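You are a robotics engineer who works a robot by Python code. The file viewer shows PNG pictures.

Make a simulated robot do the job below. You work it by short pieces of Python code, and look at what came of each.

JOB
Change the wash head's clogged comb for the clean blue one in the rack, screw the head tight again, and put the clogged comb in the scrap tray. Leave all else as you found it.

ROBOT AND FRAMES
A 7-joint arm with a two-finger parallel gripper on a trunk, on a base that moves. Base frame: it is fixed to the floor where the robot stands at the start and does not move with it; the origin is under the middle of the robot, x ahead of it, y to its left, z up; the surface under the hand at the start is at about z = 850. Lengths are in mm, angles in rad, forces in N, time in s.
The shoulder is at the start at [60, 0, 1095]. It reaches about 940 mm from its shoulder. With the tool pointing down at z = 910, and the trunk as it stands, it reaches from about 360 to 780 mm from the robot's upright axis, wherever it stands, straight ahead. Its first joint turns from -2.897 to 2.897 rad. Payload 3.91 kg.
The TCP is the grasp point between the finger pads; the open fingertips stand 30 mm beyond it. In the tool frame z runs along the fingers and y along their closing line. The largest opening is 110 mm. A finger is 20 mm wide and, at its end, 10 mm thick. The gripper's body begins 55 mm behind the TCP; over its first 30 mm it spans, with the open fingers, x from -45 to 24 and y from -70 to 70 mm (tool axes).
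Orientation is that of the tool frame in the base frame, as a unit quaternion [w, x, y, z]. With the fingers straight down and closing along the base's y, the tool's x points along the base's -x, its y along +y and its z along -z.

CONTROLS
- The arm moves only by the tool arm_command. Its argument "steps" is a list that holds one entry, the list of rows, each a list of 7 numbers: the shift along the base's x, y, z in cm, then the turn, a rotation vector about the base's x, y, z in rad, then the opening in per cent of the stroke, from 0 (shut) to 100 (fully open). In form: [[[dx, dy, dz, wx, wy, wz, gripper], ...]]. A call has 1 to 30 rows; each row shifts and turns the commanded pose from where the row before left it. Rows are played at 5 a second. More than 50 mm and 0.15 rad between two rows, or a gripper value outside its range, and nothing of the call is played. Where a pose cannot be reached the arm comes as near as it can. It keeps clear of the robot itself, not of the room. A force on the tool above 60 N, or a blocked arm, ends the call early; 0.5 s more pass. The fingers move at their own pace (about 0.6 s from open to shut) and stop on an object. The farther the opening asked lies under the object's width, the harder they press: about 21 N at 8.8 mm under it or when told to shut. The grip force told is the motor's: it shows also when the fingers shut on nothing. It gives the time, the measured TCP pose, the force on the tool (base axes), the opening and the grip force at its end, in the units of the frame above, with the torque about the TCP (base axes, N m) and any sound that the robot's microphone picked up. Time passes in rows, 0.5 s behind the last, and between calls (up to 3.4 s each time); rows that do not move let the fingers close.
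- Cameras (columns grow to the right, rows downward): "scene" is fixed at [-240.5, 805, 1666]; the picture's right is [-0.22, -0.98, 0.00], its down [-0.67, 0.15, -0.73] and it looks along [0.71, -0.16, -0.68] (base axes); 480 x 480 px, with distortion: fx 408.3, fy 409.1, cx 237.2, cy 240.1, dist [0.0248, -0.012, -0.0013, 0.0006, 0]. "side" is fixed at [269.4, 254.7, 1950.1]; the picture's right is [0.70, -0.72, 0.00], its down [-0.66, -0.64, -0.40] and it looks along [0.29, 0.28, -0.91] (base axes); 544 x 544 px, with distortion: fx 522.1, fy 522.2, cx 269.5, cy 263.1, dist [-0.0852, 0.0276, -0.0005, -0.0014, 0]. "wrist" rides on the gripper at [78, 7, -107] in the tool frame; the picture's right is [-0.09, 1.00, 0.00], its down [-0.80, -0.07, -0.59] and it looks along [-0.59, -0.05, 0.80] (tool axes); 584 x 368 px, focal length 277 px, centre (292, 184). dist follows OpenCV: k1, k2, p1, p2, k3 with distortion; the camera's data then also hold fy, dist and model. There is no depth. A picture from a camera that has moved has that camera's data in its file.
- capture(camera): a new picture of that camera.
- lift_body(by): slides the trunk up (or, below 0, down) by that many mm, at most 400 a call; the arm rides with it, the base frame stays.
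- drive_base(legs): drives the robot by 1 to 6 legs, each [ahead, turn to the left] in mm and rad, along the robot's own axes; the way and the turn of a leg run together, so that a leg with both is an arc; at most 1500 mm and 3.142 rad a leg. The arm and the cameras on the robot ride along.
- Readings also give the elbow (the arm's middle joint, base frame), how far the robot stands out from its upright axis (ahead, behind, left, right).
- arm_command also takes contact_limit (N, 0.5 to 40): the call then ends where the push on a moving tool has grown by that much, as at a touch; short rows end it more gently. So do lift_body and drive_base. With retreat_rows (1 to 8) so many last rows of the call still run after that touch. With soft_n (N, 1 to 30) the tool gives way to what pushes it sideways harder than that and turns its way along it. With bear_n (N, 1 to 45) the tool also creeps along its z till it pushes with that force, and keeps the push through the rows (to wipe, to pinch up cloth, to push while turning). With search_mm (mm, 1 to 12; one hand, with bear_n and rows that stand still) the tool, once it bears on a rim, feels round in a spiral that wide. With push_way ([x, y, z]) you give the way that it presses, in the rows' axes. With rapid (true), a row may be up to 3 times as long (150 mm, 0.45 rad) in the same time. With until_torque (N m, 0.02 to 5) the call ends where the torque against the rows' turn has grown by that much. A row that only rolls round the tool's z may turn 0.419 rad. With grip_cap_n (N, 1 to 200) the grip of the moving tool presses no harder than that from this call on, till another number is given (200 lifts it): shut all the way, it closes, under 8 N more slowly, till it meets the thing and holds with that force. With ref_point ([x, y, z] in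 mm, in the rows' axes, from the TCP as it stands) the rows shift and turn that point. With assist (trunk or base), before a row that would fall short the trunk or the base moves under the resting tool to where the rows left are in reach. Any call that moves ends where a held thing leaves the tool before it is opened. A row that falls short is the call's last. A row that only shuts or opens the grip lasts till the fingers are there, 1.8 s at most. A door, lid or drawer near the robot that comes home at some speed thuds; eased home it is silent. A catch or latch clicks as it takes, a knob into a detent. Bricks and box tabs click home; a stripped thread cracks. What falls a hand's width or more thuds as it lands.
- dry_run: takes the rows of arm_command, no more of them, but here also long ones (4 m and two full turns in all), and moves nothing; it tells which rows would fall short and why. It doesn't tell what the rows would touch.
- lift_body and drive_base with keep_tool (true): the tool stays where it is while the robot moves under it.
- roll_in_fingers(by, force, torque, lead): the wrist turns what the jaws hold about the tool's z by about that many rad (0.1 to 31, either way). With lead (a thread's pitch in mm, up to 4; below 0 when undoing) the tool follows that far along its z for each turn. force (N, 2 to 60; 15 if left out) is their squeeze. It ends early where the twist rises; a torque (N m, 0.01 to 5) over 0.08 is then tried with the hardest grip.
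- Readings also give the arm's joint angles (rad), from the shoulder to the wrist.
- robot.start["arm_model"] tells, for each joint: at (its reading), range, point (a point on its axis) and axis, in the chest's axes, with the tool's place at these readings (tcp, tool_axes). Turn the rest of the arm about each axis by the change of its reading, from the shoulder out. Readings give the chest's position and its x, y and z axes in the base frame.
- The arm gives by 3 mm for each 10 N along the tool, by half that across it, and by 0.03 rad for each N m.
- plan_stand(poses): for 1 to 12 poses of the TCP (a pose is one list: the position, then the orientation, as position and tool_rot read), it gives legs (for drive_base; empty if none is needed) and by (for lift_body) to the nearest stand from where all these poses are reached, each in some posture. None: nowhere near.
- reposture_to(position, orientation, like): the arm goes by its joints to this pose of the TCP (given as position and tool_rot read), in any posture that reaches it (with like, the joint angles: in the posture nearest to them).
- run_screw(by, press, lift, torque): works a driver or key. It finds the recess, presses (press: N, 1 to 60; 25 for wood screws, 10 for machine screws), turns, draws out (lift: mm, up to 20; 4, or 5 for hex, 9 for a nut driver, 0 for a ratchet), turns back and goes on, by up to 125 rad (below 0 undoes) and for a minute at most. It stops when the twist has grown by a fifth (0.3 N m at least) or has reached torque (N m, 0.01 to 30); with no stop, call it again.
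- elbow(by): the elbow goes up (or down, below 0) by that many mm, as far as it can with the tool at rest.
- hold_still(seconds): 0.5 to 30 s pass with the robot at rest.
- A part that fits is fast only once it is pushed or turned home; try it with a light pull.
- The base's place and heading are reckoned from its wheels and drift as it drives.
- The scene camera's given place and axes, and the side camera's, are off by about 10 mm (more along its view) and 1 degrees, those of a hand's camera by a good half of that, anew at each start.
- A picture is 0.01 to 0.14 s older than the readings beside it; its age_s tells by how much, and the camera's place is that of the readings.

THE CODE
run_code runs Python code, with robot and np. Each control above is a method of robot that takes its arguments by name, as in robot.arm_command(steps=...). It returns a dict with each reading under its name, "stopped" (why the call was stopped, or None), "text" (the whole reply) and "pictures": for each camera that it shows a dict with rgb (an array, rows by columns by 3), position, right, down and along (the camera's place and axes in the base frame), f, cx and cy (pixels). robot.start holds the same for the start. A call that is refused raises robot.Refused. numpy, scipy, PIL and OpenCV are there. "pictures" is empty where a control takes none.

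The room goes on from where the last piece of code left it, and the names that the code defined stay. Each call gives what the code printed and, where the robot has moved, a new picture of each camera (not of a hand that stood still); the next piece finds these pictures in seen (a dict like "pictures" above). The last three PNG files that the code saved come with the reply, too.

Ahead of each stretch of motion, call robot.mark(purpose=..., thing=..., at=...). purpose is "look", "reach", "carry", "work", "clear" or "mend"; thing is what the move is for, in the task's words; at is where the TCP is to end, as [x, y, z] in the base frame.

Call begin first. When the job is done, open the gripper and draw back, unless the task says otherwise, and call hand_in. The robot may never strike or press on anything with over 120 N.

Request:
begin()

```text
The code runs in /workdir/runs/start0.
time_s: 0.0
position: [327.5, 250.3, 1066.8]
tool_rot: [0.0, 0.0, 1.0, 0.0]
ft_force: [0.2, -0.1, -0.5]
wrist_torque: [0.0, -0.01, 0.01]
gripper_width: 110.1
grasp_force: 0.1
joint angles: [-0.384, 0.106, 0.391, 2.178, -0.052, 0.867, 0.806]
elbow: [121.3, 40.4, 1468.1]
trunk travel left (down, up): [-540.0, 70.0]
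robot x, y, heading: [0.1, -0.9, 0.001]
stands out: [386.0, 250.0, 321.0, 258.0]
chest position: [-1.0, 0.9, 1095.0]
chest axes: [[1.0, 0.0, 0.0], [0.0, 1.0, -0.0001], [0.0, 0.0001, 1.0]]
at 0 s; pictures: scene, wrist, side
```

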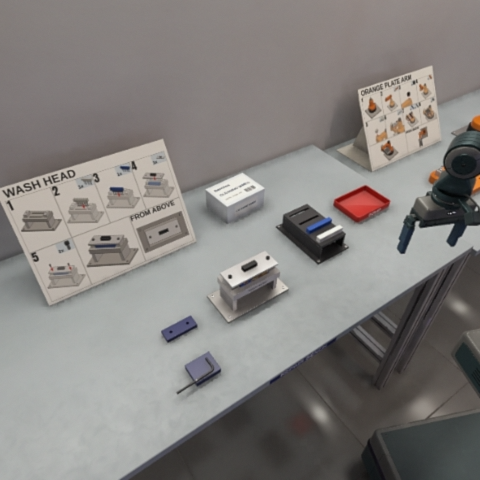

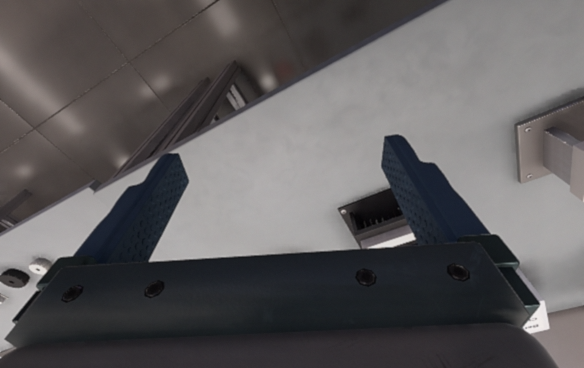

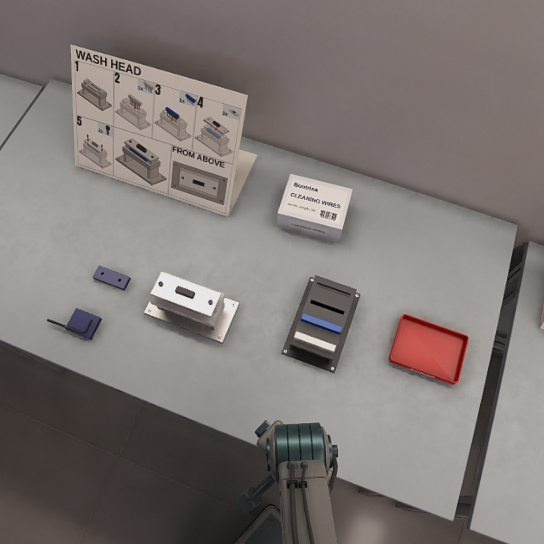

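```python
from PIL import Image
import cv2
print(robot.start.keys())
P=robot.start['pictures']
for k,v in P.items():
    print(k,{a:(b if a!='rgb' else b.shape) for a,b in v.items()})
print(robot.start['arm_model'])
def crop(pic,x0,y0,x1,y1,s,name):
    im=pic['rgb'] if isinstance(pic,dict) else pic
    c=cv2.resize(np.ascontiguousarray(im[y0:y1,x0:x1]),None,fx=s,fy=s,interpolation=cv2.INTER_CUBIC)
    Image.fromarray(c).save(name)
crop(P['side'],60,35,260,225,5,'a.png')
crop(P['scene'],0,130,210,310,5,'b.png')
crop(P['side'],35,250,255,360,5,'c.png')
```

```text
dict_keys(['stopped', 'text', 'time_s', 'position', 'tool_rot', 'ft_force', 'wrist_torque', 'gripper_width', 'grasp_force', 'joint angles', 'elbow', 'trunk travel left (down, up)', 'robot x, y, heading', 'stands out', 'chest position', 'chest axes', 'pictures', 'arm_model'])
scene {'position': array([-240.5,  805. , 1666. ]), 'right': array([-0.2155, -0.9765,  0.    ]), 'down': array([-0.667 ,  0.1472, -0.7304]), 'along': array([ 0.7132, -0.1574, -0.683 ]), 'f': 408.3, 'cx': 237.2, 'cy': 240.1, 'fy': 409.1, 'dist': array([ 0.0248, -0.012 , -0.0013,  0.0006,  0.    ]), 'model': 'radial', 'age_s': 0.107, 'rgb': (480, 480, 3)}
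wrist {'position': array([ 248.6,  256.6, 1173.9]), 'right': array([ 0.0885,  0.996 , -0.0012]), 'down': array([ 0.801 , -0.0705,  0.5946]), 'along': array([ 0.5922, -0.0537, -0.8041]), 'f': 276.6, 'cx': 292.0, 'cy': 184.0, 'age_s': 0.101, 'rgb': (368, 584, 3)}
side {'position': array([ 269.4,  254.7, 1950.1]), 'right': array([ 0.6958, -0.7182,  0.    ]), 'down': array([-0.657 , -0.6365, -0.404 ]), 'along': array([ 0.2901,  0.2811, -0.9148]), 'f': 522.1, 'cx': 269.5, 'cy': 263.1, 'fy': 522.2, 'dist': array([-0.0852,  0.0276, -0.0005, -0.0014,  0.    ]), 'model': 'radial', 'age_s': 0.09, 'rgb': (544, 544, 3)}
{'at': [-0.38397, 0.10594, 0.3906, 2.17765, -0.05288, 0.86656, 0.80687], 'range': [[-2.86234, 2.86234], [-1.46608, 2.05949], [-2.56563, 2.56563], [0.03491, 2.56563], [-2.86234, 2.86234], [-2.00713, 2.00713], [-3.00197, 3.00197]], 'point': [[60.0, -0.1, -159.9], [60.0, -0.2, 0.1], [71.2, 4.3, 113.4], [124.1, 41.2, 374.2], [201.5, 119.1, 330.5], [326.9, 250.2, 176.5], [326.9, 250.2, 106.5]], 'axis': [[0.0, 0.0001, -1.0], [-0.3747, 0.9272, 0.0001], [0.0981, 0.0395, 0.9944], [-0.6975, 0.7154, 0.0404], [0.5272, 0.5505, -0.6473], [-0.7222, 0.6917, 0.0001], [0.0001, 0.0002, -1.0]], 'slides': [False, False, False, False, False, False, False], 'tcp': [327.0, 250.2, -28.5], 'tool_axes': [[-1.0, -0.0001, -0.0001], [-0.0001, 1.0, 0.0002], [0.0001, 0.0002, -1.0]]}
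at 0 s; pictures: a.png, b.png, c.png
```

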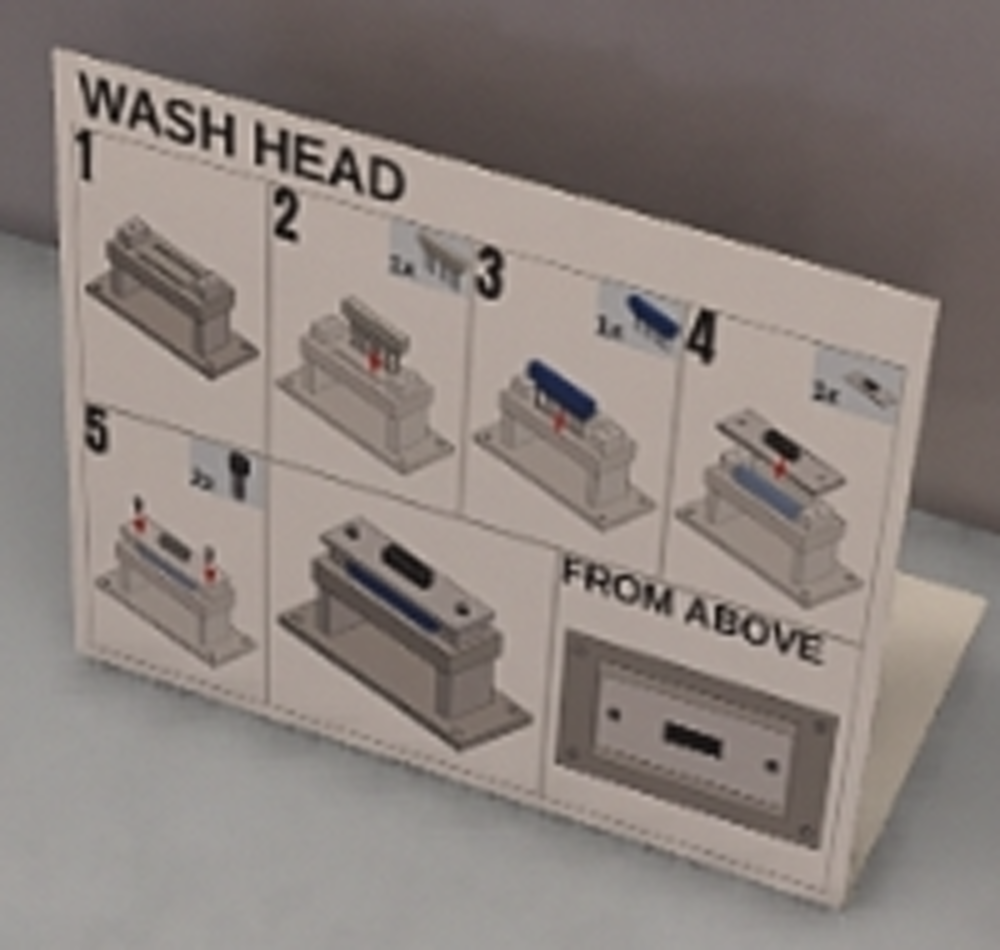

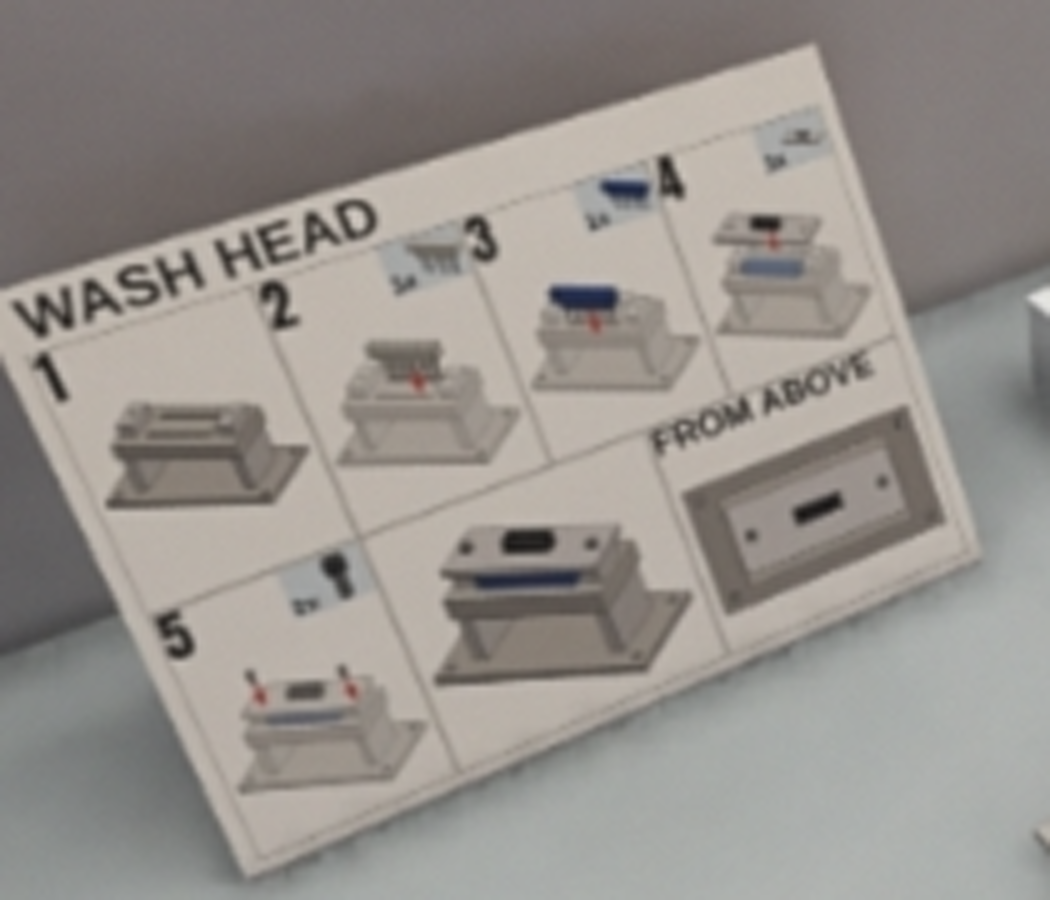

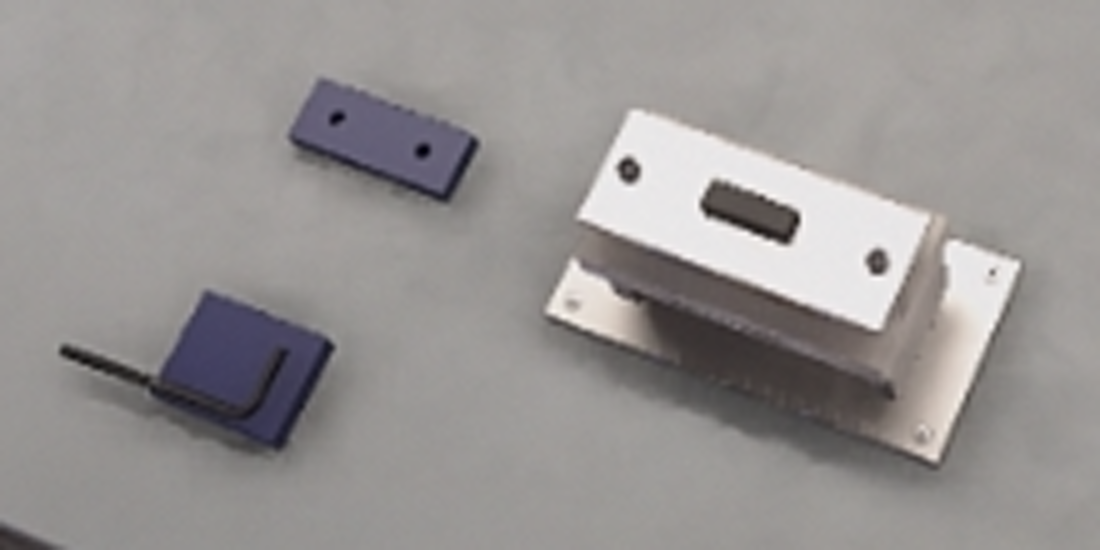

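```python
crop(P['side'],270,260,480,395,5,'a.png')
crop(P['scene'],150,235,300,405,6,'b.png')
crop(P['scene'],265,175,400,275,8,'c.png')
```

```text
at 0 s; pictures: a.png, b.png, c.png
```

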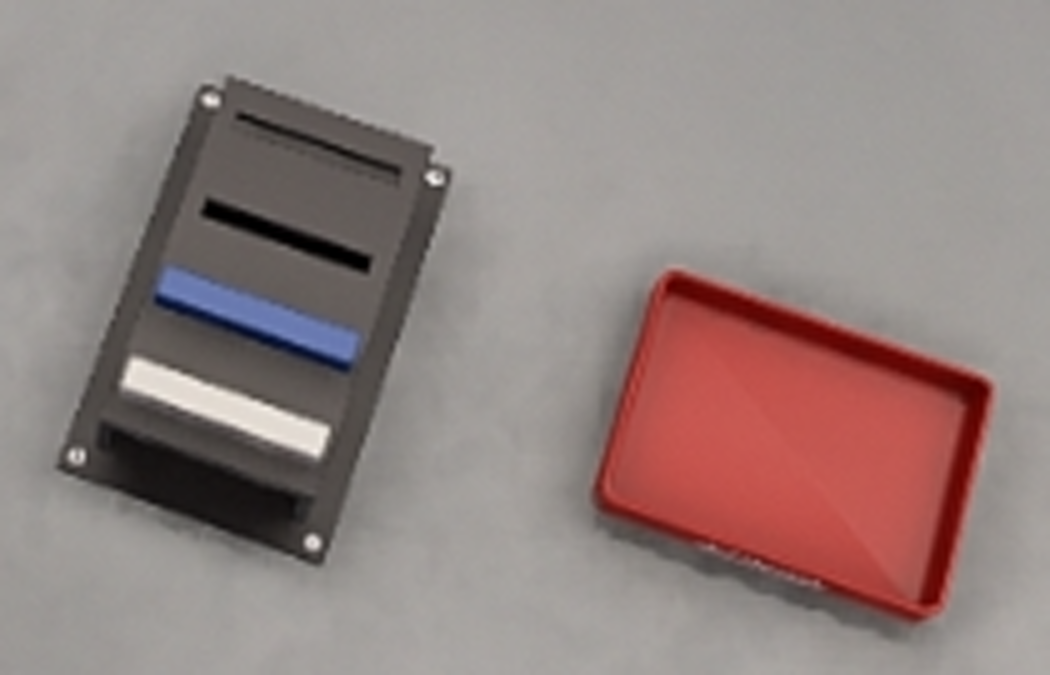

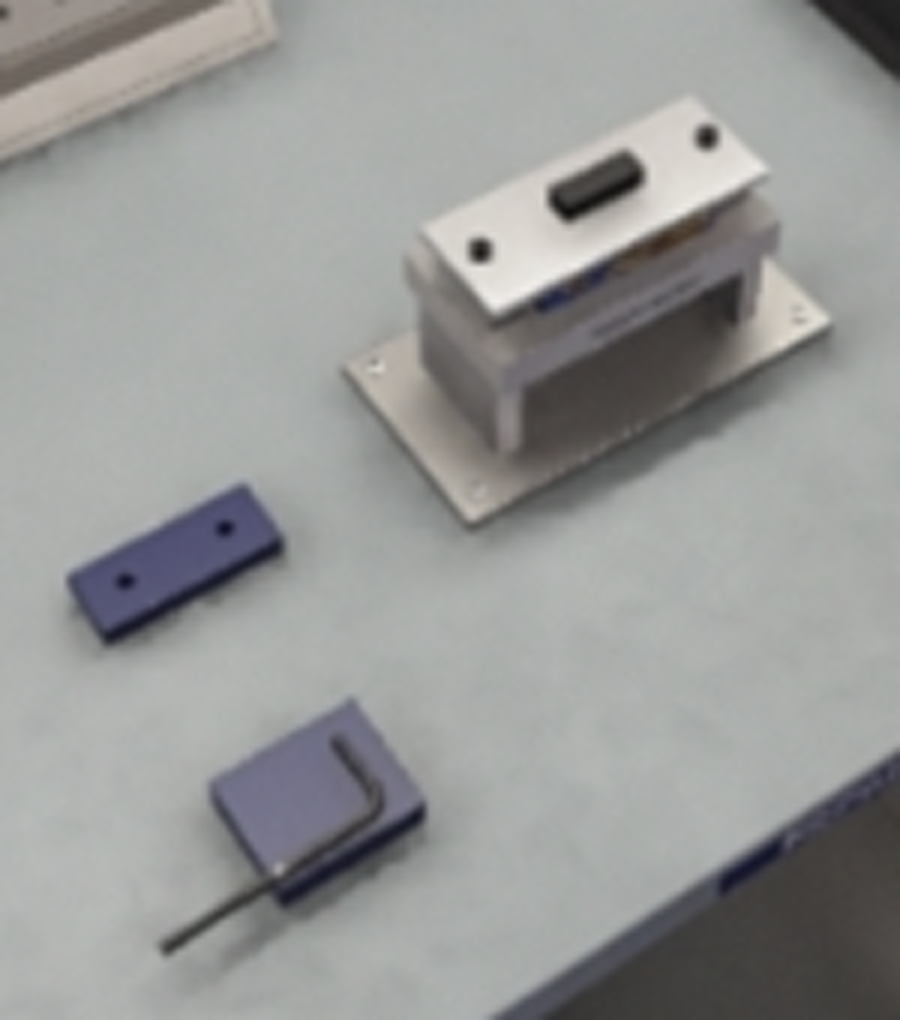

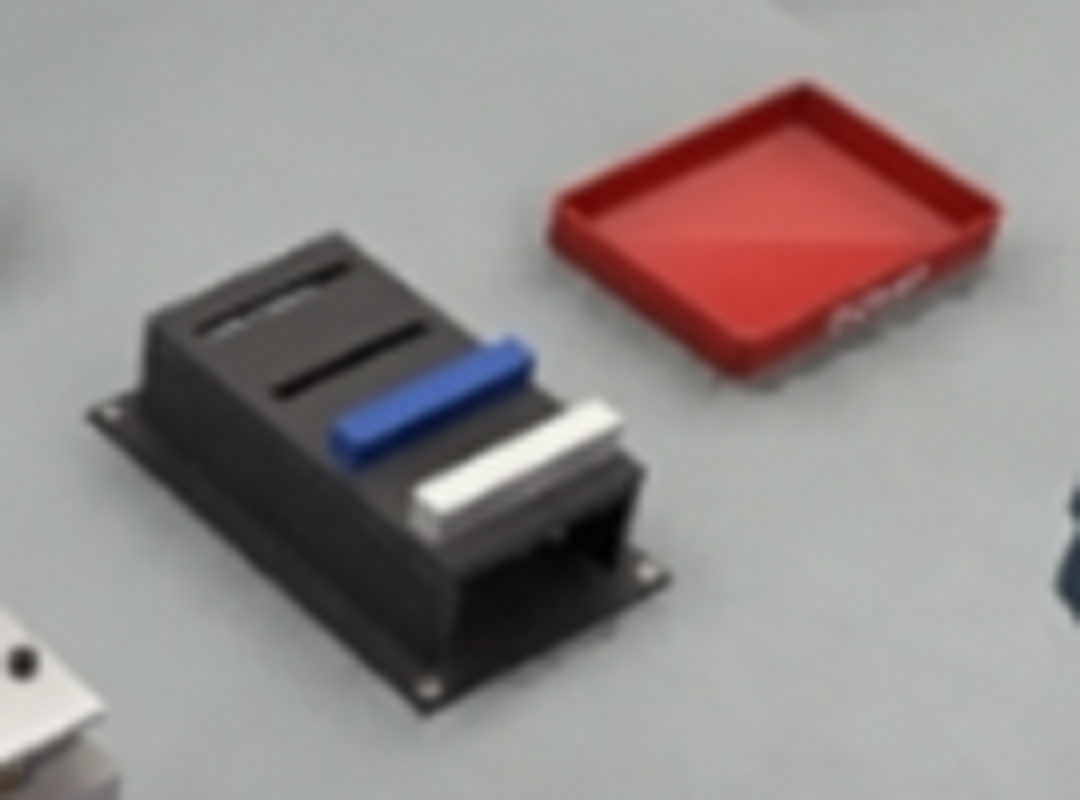

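```python
from scipy.spatial.transform import Rotation as Rot
from scipy.optimize import least_squares
np.set_printoptions(precision=2,suppress=True,linewidth=150)
def K(p): return np.array([[p['f'],0,p['cx']],[0,p.get('fy',p['f']),p['cy']],[0,0,1.]])
def D(p): return np.array(p.get('dist',np.zeros(5)),float)
def RC(p):
    M=np.array([p['right'],p['down'],p['along']],float).T
    u,s,vt=np.linalg.svd(M); return u@vt
def ray(p,uv):
    n=cv2.undistortPoints(np.array([[uv]],float),K(p),D(p))[0,0]
    d=RC(p)@np.array([n[0],n[1],1]); return np.array(p['position'],float),d/np.linalg.norm(d)
def proj(p,X):
    X=np.atleast_2d(np.array(X,float)); c=(X-np.array(p['position']))@RC(p)
    return cv2.projectPoints(c,np.zeros(3),np.zeros(3),K(p),D(p))[0][:,0,:]
def onz(p,uv,z):
    o,d=ray(p,uv); return o+d*(z-o[2])/d[2]
def tri(obs):
    A=np.zeros((3,3));b=np.zeros(3);rs=[ray(p,uv) for p,uv in obs]
    for o,d in rs:
        M=np.eye(3)-np.outer(d,d);A+=M;b+=M@o
    X=np.linalg.solve(A,b)
    return X,[round(float(np.linalg.norm(np.cross(X-o,d))),1) for o,d in rs]
def uc(x0,y0,s): return lambda u,v:(x0+(u+.5)/s-.5,y0+(v+.5)/s-.5)
s1=uc(35,250,5); c1=uc(150,235,6); s2=uc(270,260,5); c2=uc(265,175,8)
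pairs={'screwL':(s1(629,169),c1(480,249)),'screwR':(s1(877,261),c1(706,136)),
'cov_BL':(s1(634,108),c1(422,229)),'cov_FL':(s1(577,217),c1(495,315)),'cov_FR':(s1(882,332),c1(771,172)),'cov_BR':(s1(927,213),c1(692,95)),
'base_FL':(s1(546,316),c1(472,524)),'base_FR':(s1(938,464),c1(832,322)),
'holeL':(s1(337,118),c1(125,581)),'holeR':(s1(423,150),c1(225,527)),
'keylong':(s1(61,349),c1(162,949)),'keyshort':(s1(283,348),c1(338,738)),'keybend':(s1(247,412),c1(378,805)),
'blk_BL':(s1(207,290),c1(210,783)),'blk_BR':(s1(330,338),c1(352,700)),'blk_FR':(s1(278,440),c1(426,803)),
'rack_sFL':(s2(77,456),c2(430,688)),'rack_sFR':(s2(313,542),c2(648,571)),'rack_sBL':(s2(210,99),c2(112,412)),
'blue_BL':(s2(166,265),c2(330,420)),'blue_BR':(s2(362,337),c2(515,337)),'blue_FR':(s2(353,362),c2(536,358)),'blue_FL':(s2(155,291),c2(352,442)),
'tray_BL':(s2(668,268),c2(552,205)),'tray_BR':(s2(993,381),c2(805,80)),'tray_FR':(s2(935,618),c2(1003,208)),'tray_FL':(s2(594,497),c2(738,345)),
}
T={}
for k,(a,b) in pairs.items():
    X,e=tri([(P['side'],a),(P['scene'],b)]);T[k]=X;print(k,X,e)
for uv in [(0,340),(250,443),(455,520),(517,225)]: print(onz(P['side'],uv,850))
```

```text
screwL [393.86 687.29 951.07] [4.7, 4.7]
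screwR [437.17 584.46 949.24] [5.8, 5.8]
cov_BL [413.44 707.45 947.13] [5.5, 5.5]
cov_FL [364.91 688.23 945.79] [5.6, 5.6]
cov_FR [418.26 562.53 942.79] [6.5, 6.5]
cov_BR [464.96 584.13 947.42] [7.4, 7.4]
base_FL [334.55 703.55 855.29] [4.1, 4.1]
base_FR [408.36 530.9  851.31] [5.7, 5.7]
holeL [329.26 840.35 865.81] [3.0, 3.0]
holeR [346.56 799.75 865.36] [3.4, 3.4]
keylong [175.05 841.38 869.67] [1.7, 1.7]
keyshort [243.76 771.07 867.27] [3.1, 3.1]
keybend [214.8  760.87 865.48] [2.5, 2.5]
blk_BL [236.93 818.5  864.61] [2.5, 2.5]
blk_BR [261.44 762.88 861.43] [2.7, 2.7]
blk_FR [215.92 743.78 858.96] [3.0, 3.0]
rack_sFL [488.15 419.76 850.42] [7.4, 7.4]
rack_sFR [530.42 321.33 847.24] [8.6, 8.6]
rack_sBL [647.77 487.89 855.47] [8.4, 8.4]
blue_BL [559.47 438.72 916.54] [7.2, 7.2]
blue_BR [592.12 358.62 914.03] [8.8, 8.8]
blue_FR [582.09 354.43 911.73] [9.0, 9.0]
blue_FL [548.32 434.55 915.2 ] [7.2, 7.2]
tray_BL [722.45 285.42 865.42] [11.5, 11.5]
tray_BR [780.38 149.86 865.03] [12.1, 12.1]
tray_FR [682.42 108.37 862.25] [9.8, 9.8]
tray_FL [623.87 247.01 863.26] [8.2, 8.2]
[ 71.22 890.5  850.  ]
[306.15 344.85 850.  ]
[477.63 -45.66 850.  ]
[1109.74  230.71  850.  ]
at 0 s; pictures: none, as the robot has not moved
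```

```python
def avgcap(cam,n=8):
    ps=[robot.capture(camera=cam)['pictures'][cam] for i in range(n)]
    p=dict(ps[-1]); p['rgbf']=np.mean([q['rgb'].astype(np.float32) for q in ps],0); p['rgb']=np.clip(p['rgbf']+.5,0,255).astype(np.uint8); return p
S0=avgcap('scene',6); D0=avgcap('side',6)
def gam(im,g=0.6): return (255*(np.clip(im,0,255)/255.)**g).astype(np.uint8)
crop(gam(S0['rgb']),200,200,480,480,4,'a.png')
crop(gam(D0['rgb']),0,330,544,544,2,'b.png')
crop(gam(D0['rgbf'],.7),40,295,110,350,14,'c.png')
print(tri([(P['side'],(272,506)),(P['scene'],(376,431))]))
```

```text
(array([236.54, 211.98, 207.7 ]), [6.8, 6.8])
at 0 s; pictures: a.png, b.png, c.png
```

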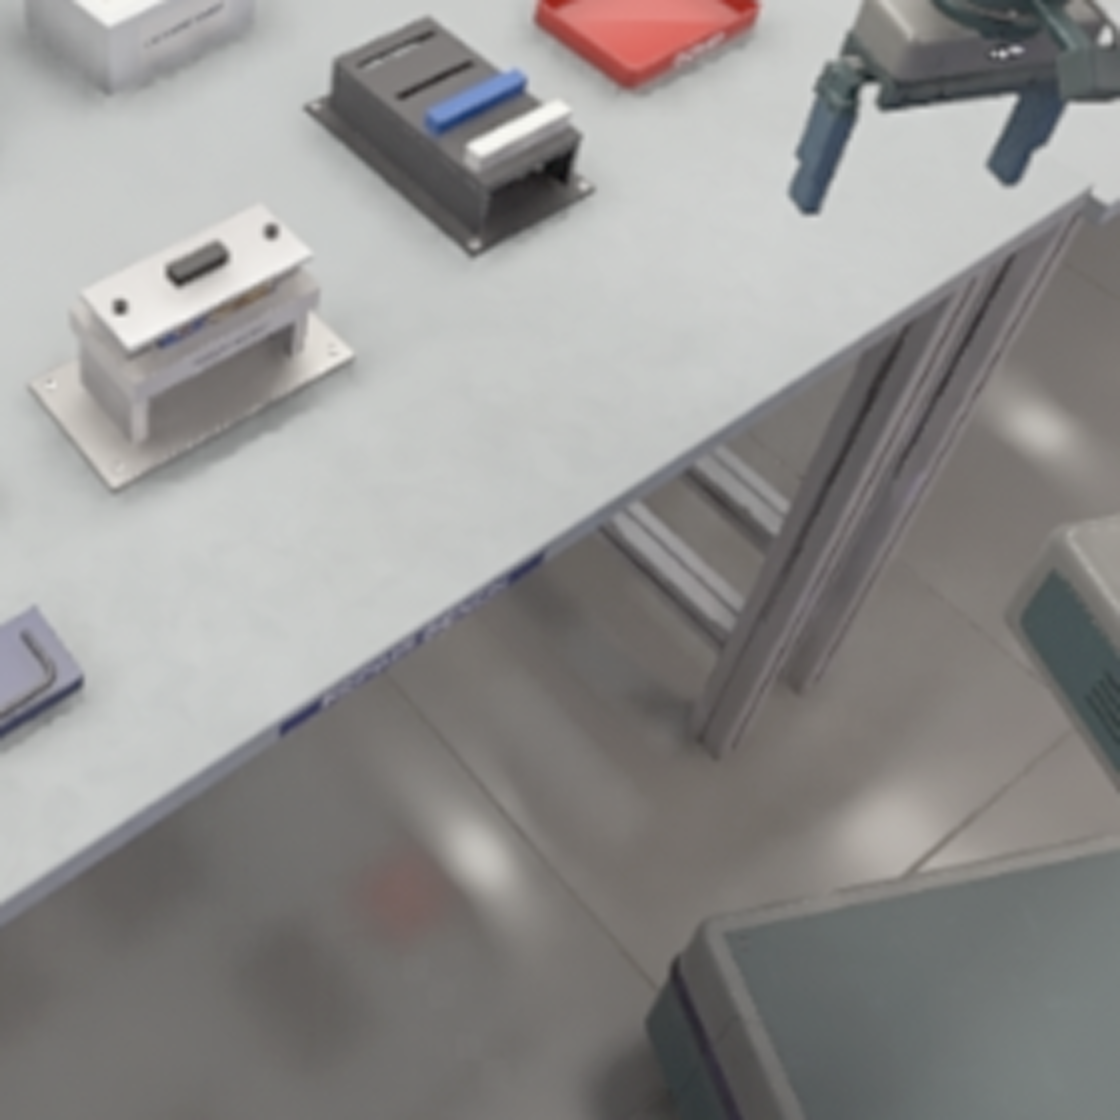

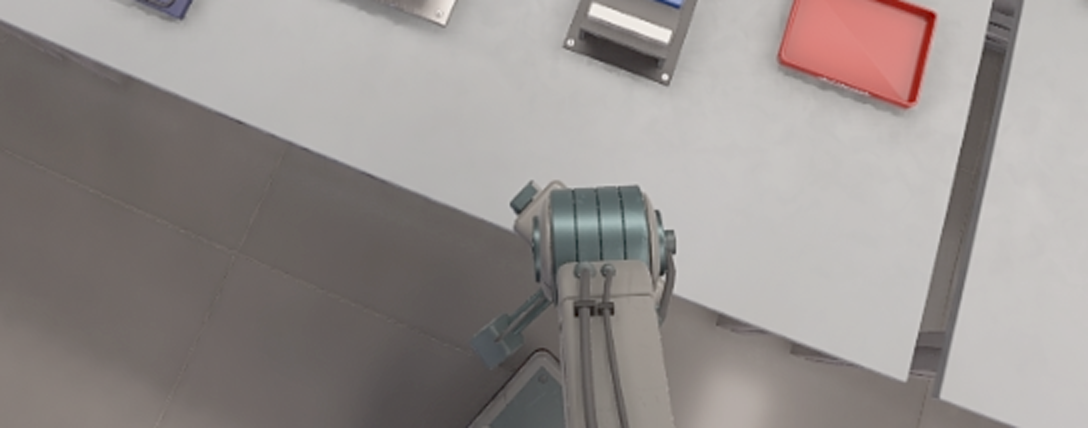

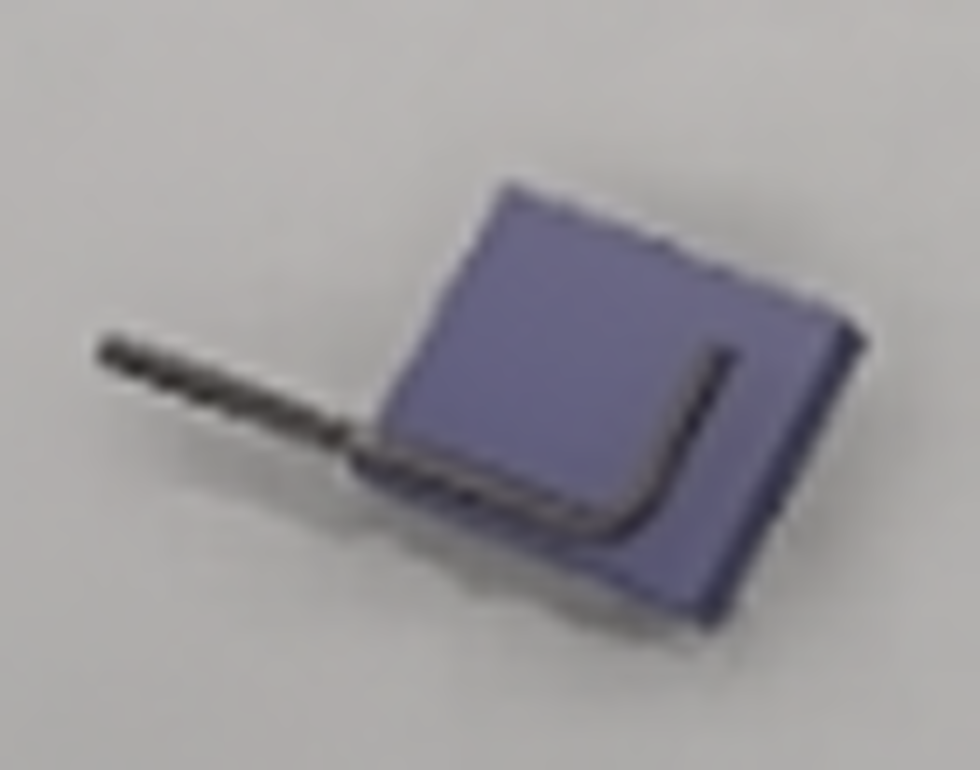

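```python
W0=avgcap('wrist',6); W0['tcp']=np.array(robot.start['position']); W0['quat']=np.array(robot.start['tool_rot'])
r=robot.capture(camera='wrist'); print(r['text'], r.keys())
robot.mark(purpose='reach',thing='hex key for the wash head screws',at=[226,522,1067])
r=robot.drive_base(legs=[[0,1.92],[292,0],[0,-1.92]])
print(r['text'])
```

```text
taken dict_keys(['stopped', 'text', 'taken', 'pictures'])
time_s: 11.1
position: [228.2, 511.5, 1067.0]
tool_rot: [0.001, 0.016, 1.0, 0.0]
ft_force: [-0.1, 0.4, -0.9]
wrist_torque: [-0.03, -0.01, 0.0]
gripper_width: 110.1
grasp_force: 0.0
joint angles: [-0.384, 0.105, 0.389, 2.176, -0.052, 0.867, 0.805]
elbow: [20.4, 309.3, 1468.0]
trunk travel left (down, up): [-540.0, 70.0]
robot x, y, heading: [-111.1, 271.6, -0.034]
stands out: [386.0, 259.0, 320.0, 258.0]
chest position: [-106.3, 272.7, 1093.3]
chest axes: [[0.9994, -0.0341, 0.0], [0.0341, 0.9994, -0.0001], [0.0, 0.0001, 1.0]]
at 11 s; pictures: scene, wrist, side
```

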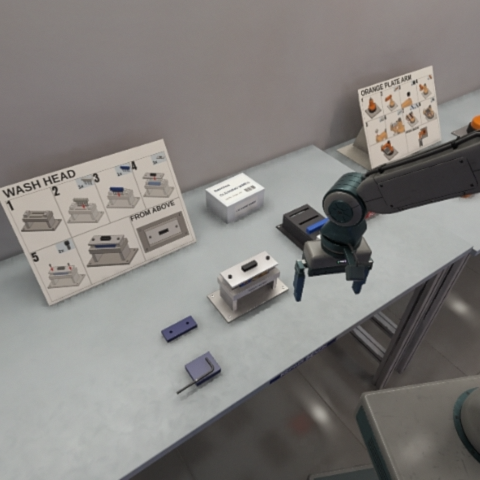

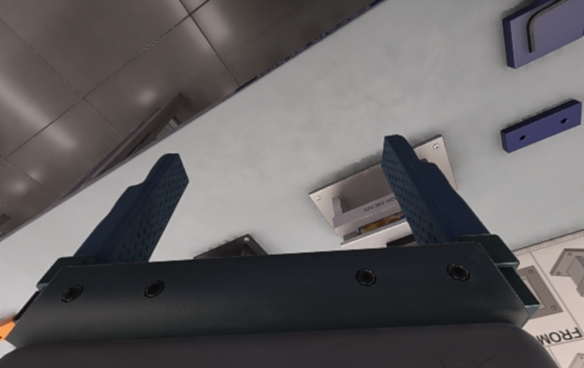

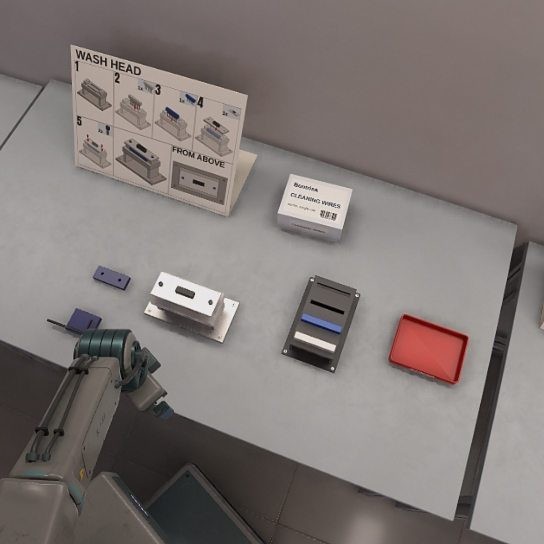

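```python
from scipy.spatial.transform import Slerp
from scipy.ndimage import gaussian_filter1d
A=np.radians(23.3)
def Rz(a): return Rot.from_rotvec([0,0,a]).as_matrix()
def Rx(a): return Rot.from_rotvec([a,0,0]).as_matrix()
def Ry(a): return Rot.from_rotvec([0,a,0]).as_matrix()
rad=np.radians; deg=np.degrees
RA=Rz(A); R0=np.diag([-1.,1,-1])
def B(v): return RA@np.array(v,float)      # bench (v,u,z) -> base
def Tb(x): return RA.T@np.array(x,float)
def q2R(q): return Rot.from_quat([q[1],q[2],q[3],q[0]]).as_matrix()
def R2q(R): q=Rot.from_matrix(R).as_quat(); return [q[3],q[0],q[1],q[2]]
def Rdown(yaw): return RA@Rz(rad(yaw))@R0
class St: pass
st=St()
def upd(r):
    st.r=r; st.p=np.array(r['position'],float); st.R=q2R(r['tool_rot']); st.w=r['gripper_width']
    return r
def sync(): st.cp=st.p.copy(); st.cR=st.R.copy()
upd(r); sync(); st.g=100
def show(r=None):
    r=r or st.r
    E=Rot.from_matrix(RA.T@q2R(r['tool_rot'])@R0.T).as_euler('ZYX',degrees=True)
    print('t',r['time_s'],'vuz',Tb(r['position']),'ypr',E,'F',Tb(r['ft_force']),'M',Tb(r['wrist_torque']),'w',r['gripper_width'],'gf',r['grasp_force'],'stop',r['stopped'])
    known=('time_s','position','tool_rot','ft_force','wrist_torque','gripper_width','grasp_force','joint angles','elbow','trunk travel','robot x','stands out','chest')
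    for l in r['text'].split('\n'):
        if not l.startswith(known): print('   |',l)
def plan(wps,vmax=35,wmax=0.12,blend=20,acc=3):
    # wps: list of (pos, R, grip%); smooth path through them, corners rounded
    ps=[st.cp]+[np.array(w[0],float) for w in wps]; Rs=[st.cR]+[w[1] for w in wps]; gs=[st.g]+[w[2] for w in wps]
    c=[max(np.linalg.norm(ps[i+1]-ps[i])/vmax,Rot.from_matrix(Rs[i+1]@Rs[i].T).magnitude()/wmax,1e-3) for i in range(len(wps))]
    s=np.r_[0,np.cumsum(c)]; L=s[-1]
    n=1
    while True:
        k=np.arange(n); v=np.minimum(1,np.minimum(k+.7,n-k-.3)/acc)
        if v.sum()>=L: break
        n+=1
    t=np.minimum(np.cumsum(v)/v.sum()*L,L)
    ps=np.array(ps); sl=Slerp(s,Rot.from_matrix(Rs)); out=[]
    for x in t:
        h=min(blend/vmax,x,L-x); xs=np.linspace(x-h,x+h,11)
        p=np.array([np.interp(xs,s,ps[:,j]).mean() for j in range(3)])
        out.append((p,sl(x).as_matrix(),float(np.interp(x,s,gs))))
    return out
def rows_of(poses,p=None,R=None):
    p=st.cp if p is None else p; R=st.cR if R is None else R; rows=[]
    for q,Q,g in poses:
        rows.append([*((q-p)/10).tolist(),*Rot.from_matrix(Q@R.T).as_rotvec().tolist(),float(np.clip(g,0,100))]); p,R=q,Q
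    return rows
def play(poses,quiet=False,**kw):
    for i in range(0,len(poses),30):
        ch=poses[i:i+30]
        r=upd(robot.arm_command(steps=[rows_of(ch)],**kw))
        st.g=ch[-1][2]
        if r['stopped']: sync(); break
        st.cp,st.cR=np.array(ch[-1][0],float),ch[-1][1]
    if not quiet:
        show(r); print('   err',Tb(st.p-st.cp),deg(Tb(Rot.from_matrix(st.R@st.cR.T).as_rotvec())),'q',r['joint angles'])
    return r
def dry(poses):
    if len(poses)>30: poses=[poses[i] for i in np.linspace(0,len(poses)-1,30).round().astype(int)]
    print(robot.dry_run(steps=[rows_of(poses)])['text'])
views={}
def wv(name,n=6):
    p=avgcap('wrist',n); p['tcp']=st.p.copy(); p['R']=st.R.copy(); p['w']=st.w; views[name]=p; return p
def mark(purpose,thing,at): robot.mark(purpose=purpose,thing=thing,at=[round(float(x),1) for x in at])
V1=wv('v1')
for k in T: print(k,Tb(T[k]),proj(V1,T[k])[0])
print(Tb(onz(V1,(521.5,137),865)),Tb(onz(V1,(563.5,121.5),865)),Tb(onz(V1,(441,135),854)),Tb(onz(V1,(308.5,194),854)))
crop(V1,292,0,584,260,4,'a.png')
```

```text
screwL [633.59 475.45 951.07] [465.04 224.29]
screwR [632.7  363.87 949.24] [370.24 255.15]
cov_BL [659.55 486.22 947.13] [477.07 232.3 ]
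cov_FL [607.37 487.76 945.79] [470.14 201.59]
cov_FR [606.66 351.21 942.79] [351.72 242.46]
cov_BR [658.09 352.58 947.42] [368.71 267.74]
base_FL [585.55 513.85 855.29] [451.97 136.34]
base_FR [585.05 326.08 851.31] [319.59 192.64]
holeL [634.81 641.57 865.81] [575.55 123.74]
holeR [634.63 597.45 865.36] [533.68 140.19]
keylong [493.58 703.52 869.67] [667.97 -41.97]
keyshort [528.87 611.77 867.27] [544.98  54.73]
keybend [498.24 613.86 865.48] [544.99  23.69]
blk_BL [541.36 658.04 864.61] [595.79  40.65]
blk_BR [541.87 597.26 861.43] [526.18  72.09]
blk_FR [492.51 597.71 858.96] [521.56  26.52]
rack_sFL [614.37 192.44 850.42] [256.65 235.47]
rack_sFR [614.27  85.32 847.24] [208.02 254.8 ]
rack_sBL [787.93 191.88 855.47] [305.73 289.52]
blue_BL [687.38 181.65 916.54] [272.44 294.35]
blue_BR [685.68  95.17 914.03] [230.13 306.76]
blue_FR [674.81  95.28 911.73] [226.52 302.54]
blue_FL [675.48 182.23 915.2 ] [268.82 289.9 ]
tray_BL [776.43 -23.62 865.42] [216.5  319.81]
tray_BR [ 776.01 -171.04  865.03] [167.14 335.85]
tray_FR [ 669.63 -170.39  862.25] [131.39 314.03]
tray_FL [670.7  -19.9  863.26] [183.87 294.7 ]
[622.45 584.91 865.  ] [624.99 629.7  865.  ] [577.54 502.57 854.  ] [577.07 311.54 854.  ]
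at 11 s; pictures: a.png
```

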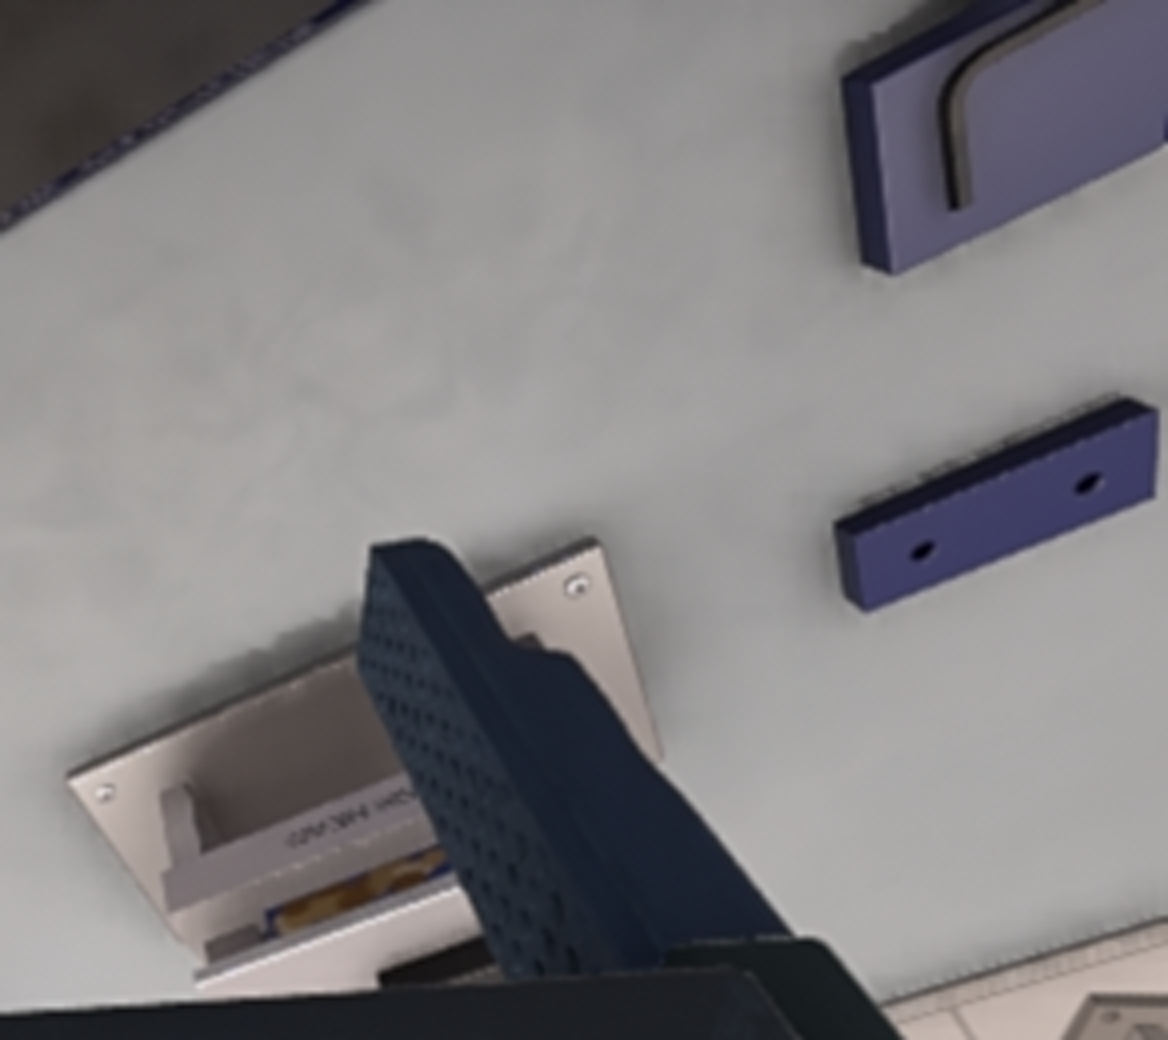

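```python
tg=B([655,408,1008])
mark('look','wash head screws',tg)
play(plan([(B([590,403,1025]),Rdown(-6),40),(tg,Rdown(0),20)]))
V2=wv('v2',10)
crop(gam(V2['rgbf'],.7),112,0,452,200,4,'a.png')
```

```text
t 13.7 vuz [ 656.81  407.65 1009.4 ] ypr [-0.23  0.31  0.18] F [0.74 0.45 0.3 ] M [-0.02 -0.02  0.01] w 21.1 gf 0.0 stop None
   | joints allow a turn about the tool's z of: [3.316, -3.84]
   err [ 1.81 -0.35  1.4 ] [ 0.18  0.31 -0.23] q [-0.447, 0.771, 0.374, 1.332, -0.286, 1.094, 0.421]
at 14 s; pictures: scene, wrist, side, a.png
```

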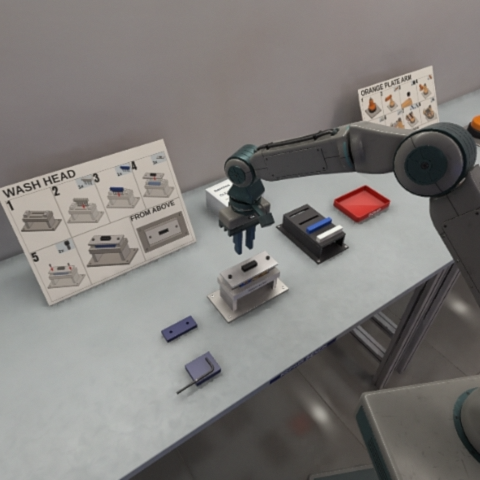

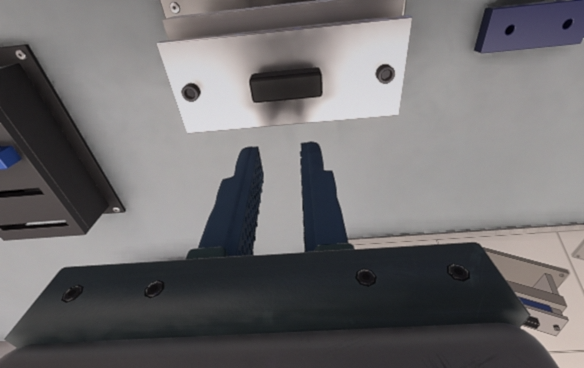

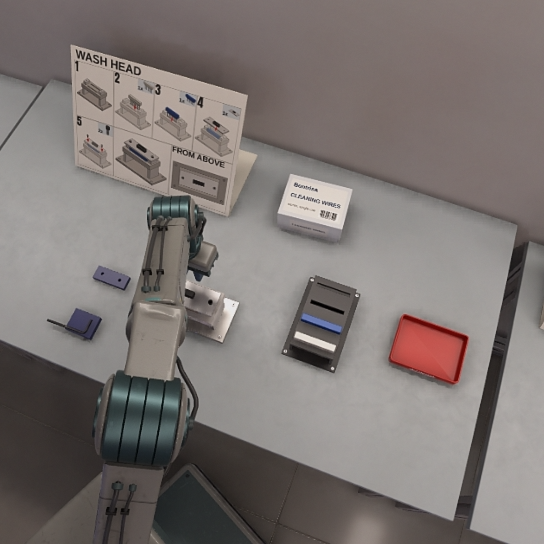

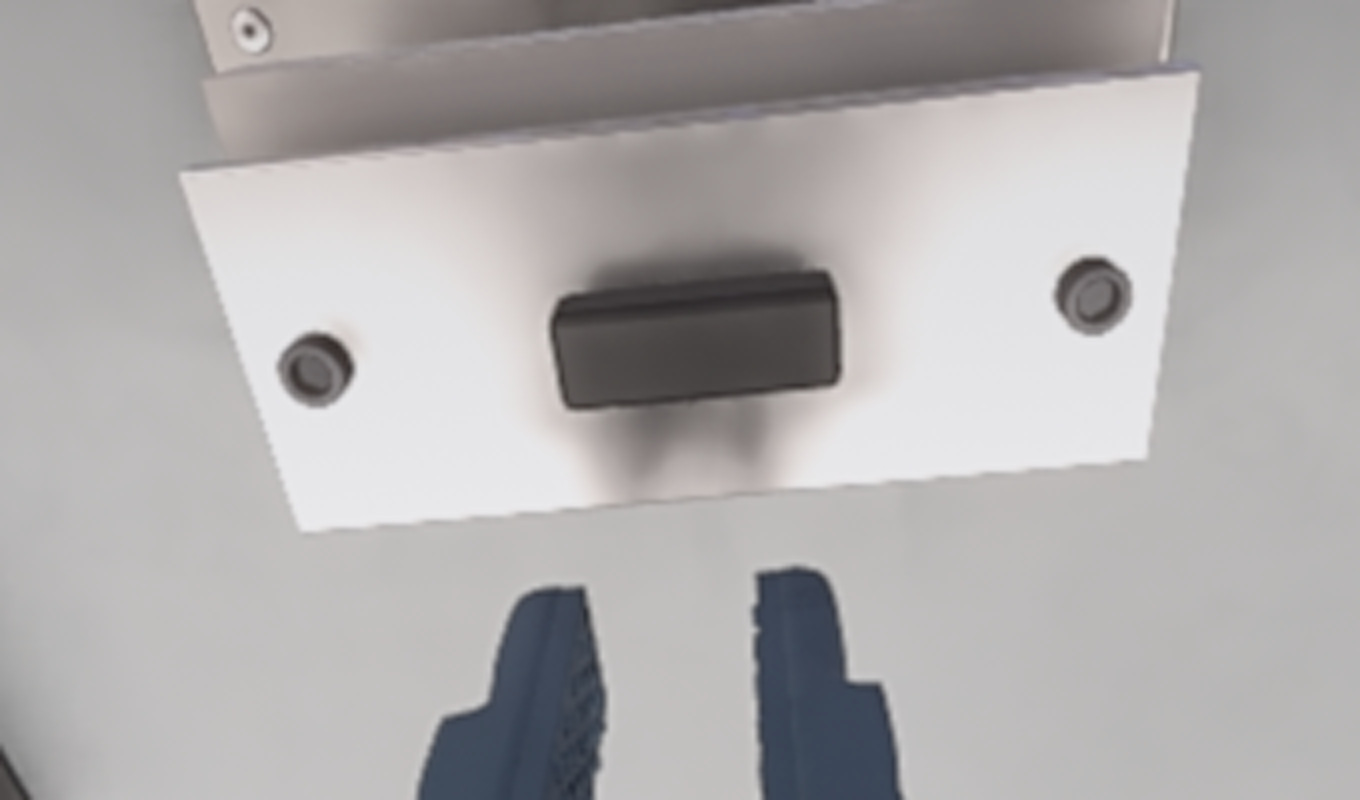

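```python
V2=wv('v2',24)
def ortho(p,c,half,s=20,z=None,interp=cv2.INTER_CUBIC):
    # top view in bench axes: up=+v, left=+u ; c=(v,u,z)
    hv,hu=(half,half) if np.isscalar(half) else half
    vs=c[0]+hv-(np.arange(int(2*hv*s))+.5)/s; us=c[1]+hu-(np.arange(int(2*hu*s))+.5)/s
    U,Vv=np.meshgrid(us,vs); X=np.stack([Vv,U,np.full_like(U,c[2])],-1).reshape(-1,3)@RA.T
    if 'dist' in p: uv=proj(p,X)
    else:
        cc=(X-np.array(p['position']))@RC(p); uv=cc[:,:2]/cc[:,2:]*p['f']+[p['cx'],p['cy']]
    uv=uv.reshape(U.shape+(2,)).astype(np.float32)
    return cv2.remap(p.get('rgbf',p['rgb']).astype(np.float32),uv[...,0],uv[...,1],interp)
def stretch(im,lo,hi): return (np.clip((im-lo)/(hi-lo),0,1)*255).astype(np.uint8)
f=uc(112,0,4)
for z in (950,):
    sR=Tb(onz(V2,f(316,373),z)); sL=Tb(onz(V2,f(1096,299),z)); print(sR,sL,np.linalg.norm(sR-sL))
for uv in [(180,174),(1199,72),(1147,458),(302,531)]: print(Tb(onz(V2,f(*uv),945)))
Image.fromarray(np.hstack([stretch(ortho(V2,s,8,40,interp=cv2.INTER_LANCZOS4),10,100) for s in (sL,sR)])).save('a.png')
Image.fromarray(np.hstack([cv2.resize(stretch(V2['rgbf'][y-14:y+14,x-14:x+14],10,100),None,fx=22,fy=22,interpolation=cv2.INTER_NEAREST) for x,y in ((385,74),(191,92))])).save('b.png')
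print(V2['R'].T@(V2['position']-V2['tcp']), V2['R'].T@RC(V2))
print(V1['R'].T@(V1['position']-V1['tcp']), V1['R'].T@RC(V1))
```

```text
[627.21 349.36 950.  ] [627.09 464.45 950.  ] 115.09359540289938
[599.91 337.03 945.  ]
[600.39 476.46 945.  ]
[654.34 476.85 945.  ]
[654.37 336.91 945.  ]
[  78.4     6.74 -105.95] [[-0.09 -0.8  -0.59]
 [ 1.   -0.07 -0.05]
 [ 0.   -0.6   0.8 ]]
[  77.65    7.12 -107.16] [[-0.09 -0.8  -0.59]
 [ 1.   -0.07 -0.05]
 [-0.   -0.59  0.81]]
at 14 s; pictures: a.png, b.png
```

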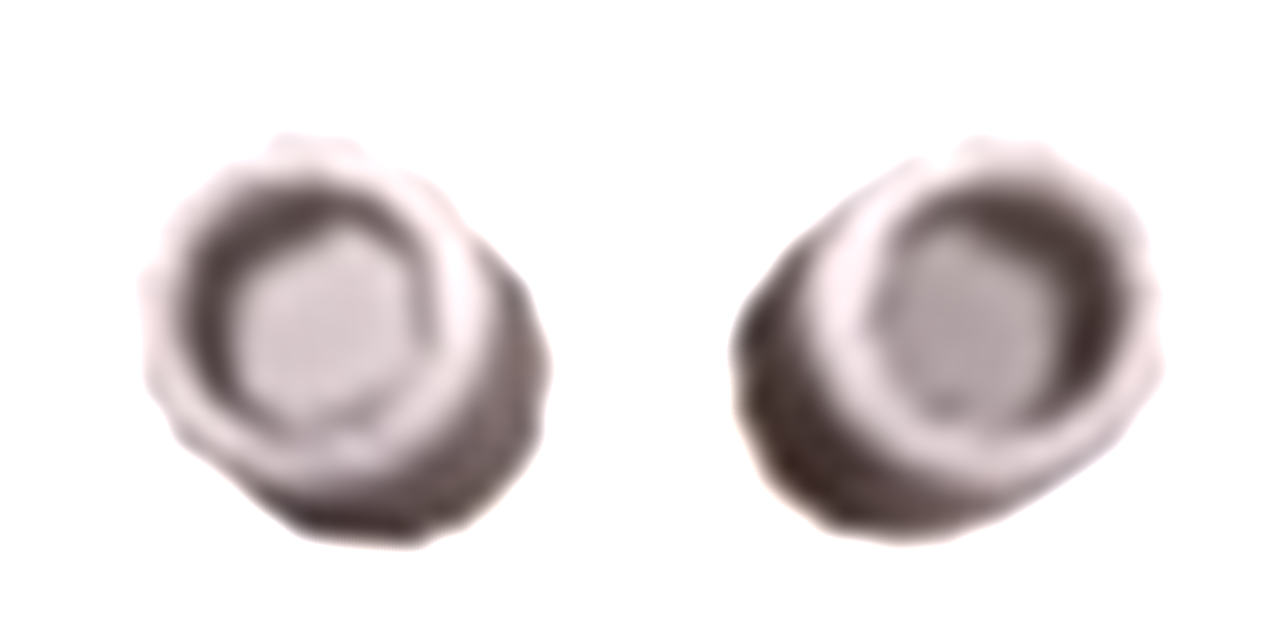

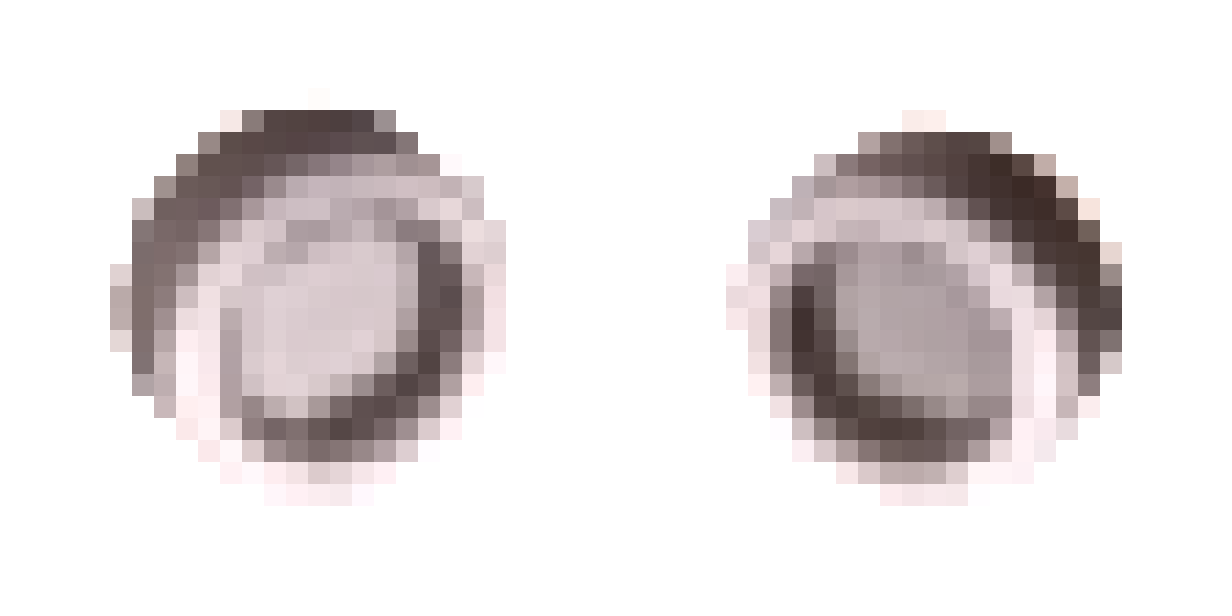

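```python
def Rkey(th,yaw=0): return RA@Rz(rad(yaw))@Ry(-rad(th))@Rz(np.pi/2)@R0
Rk=Rkey(30)
kg=B([486,662,868])
tg=kg-Rk[:,2]*(23+42)
Rm=Slerp([0,1],Rot.from_matrix([st.cR,Rk]))(0.55).as_matrix()
ps=plan([(B([545,560,1005]),Rm,16),(tg,Rk,12)])
dry(ps)
mark('reach','hex key',kg-Rk[:,2]*23)
play(ps)
V3=wv('v3',12)
crop(gam(V3['rgbf'],.7),172,0,412,200,5,'a.png')
```

```text
every row is in reach
t 17.7 vuz [453.43 661.5  924.2 ] ypr [ 90.01   0.02 -30.11] F [-0.43  0.51  0.3 ] M [ 0.01 -0.02  0.01] w 12.1 gf 0.0 stop None
   | joints allow a turn about the tool's z of: [3.84, -3.491]
   err [-0.07 -0.5  -0.09] [-0.02 -0.11  0.01] q [-1.127, 0.686, 0.325, 1.894, -1.269, 0.644, 0.422]
at 18 s; pictures: scene, wrist, side, a.png
```

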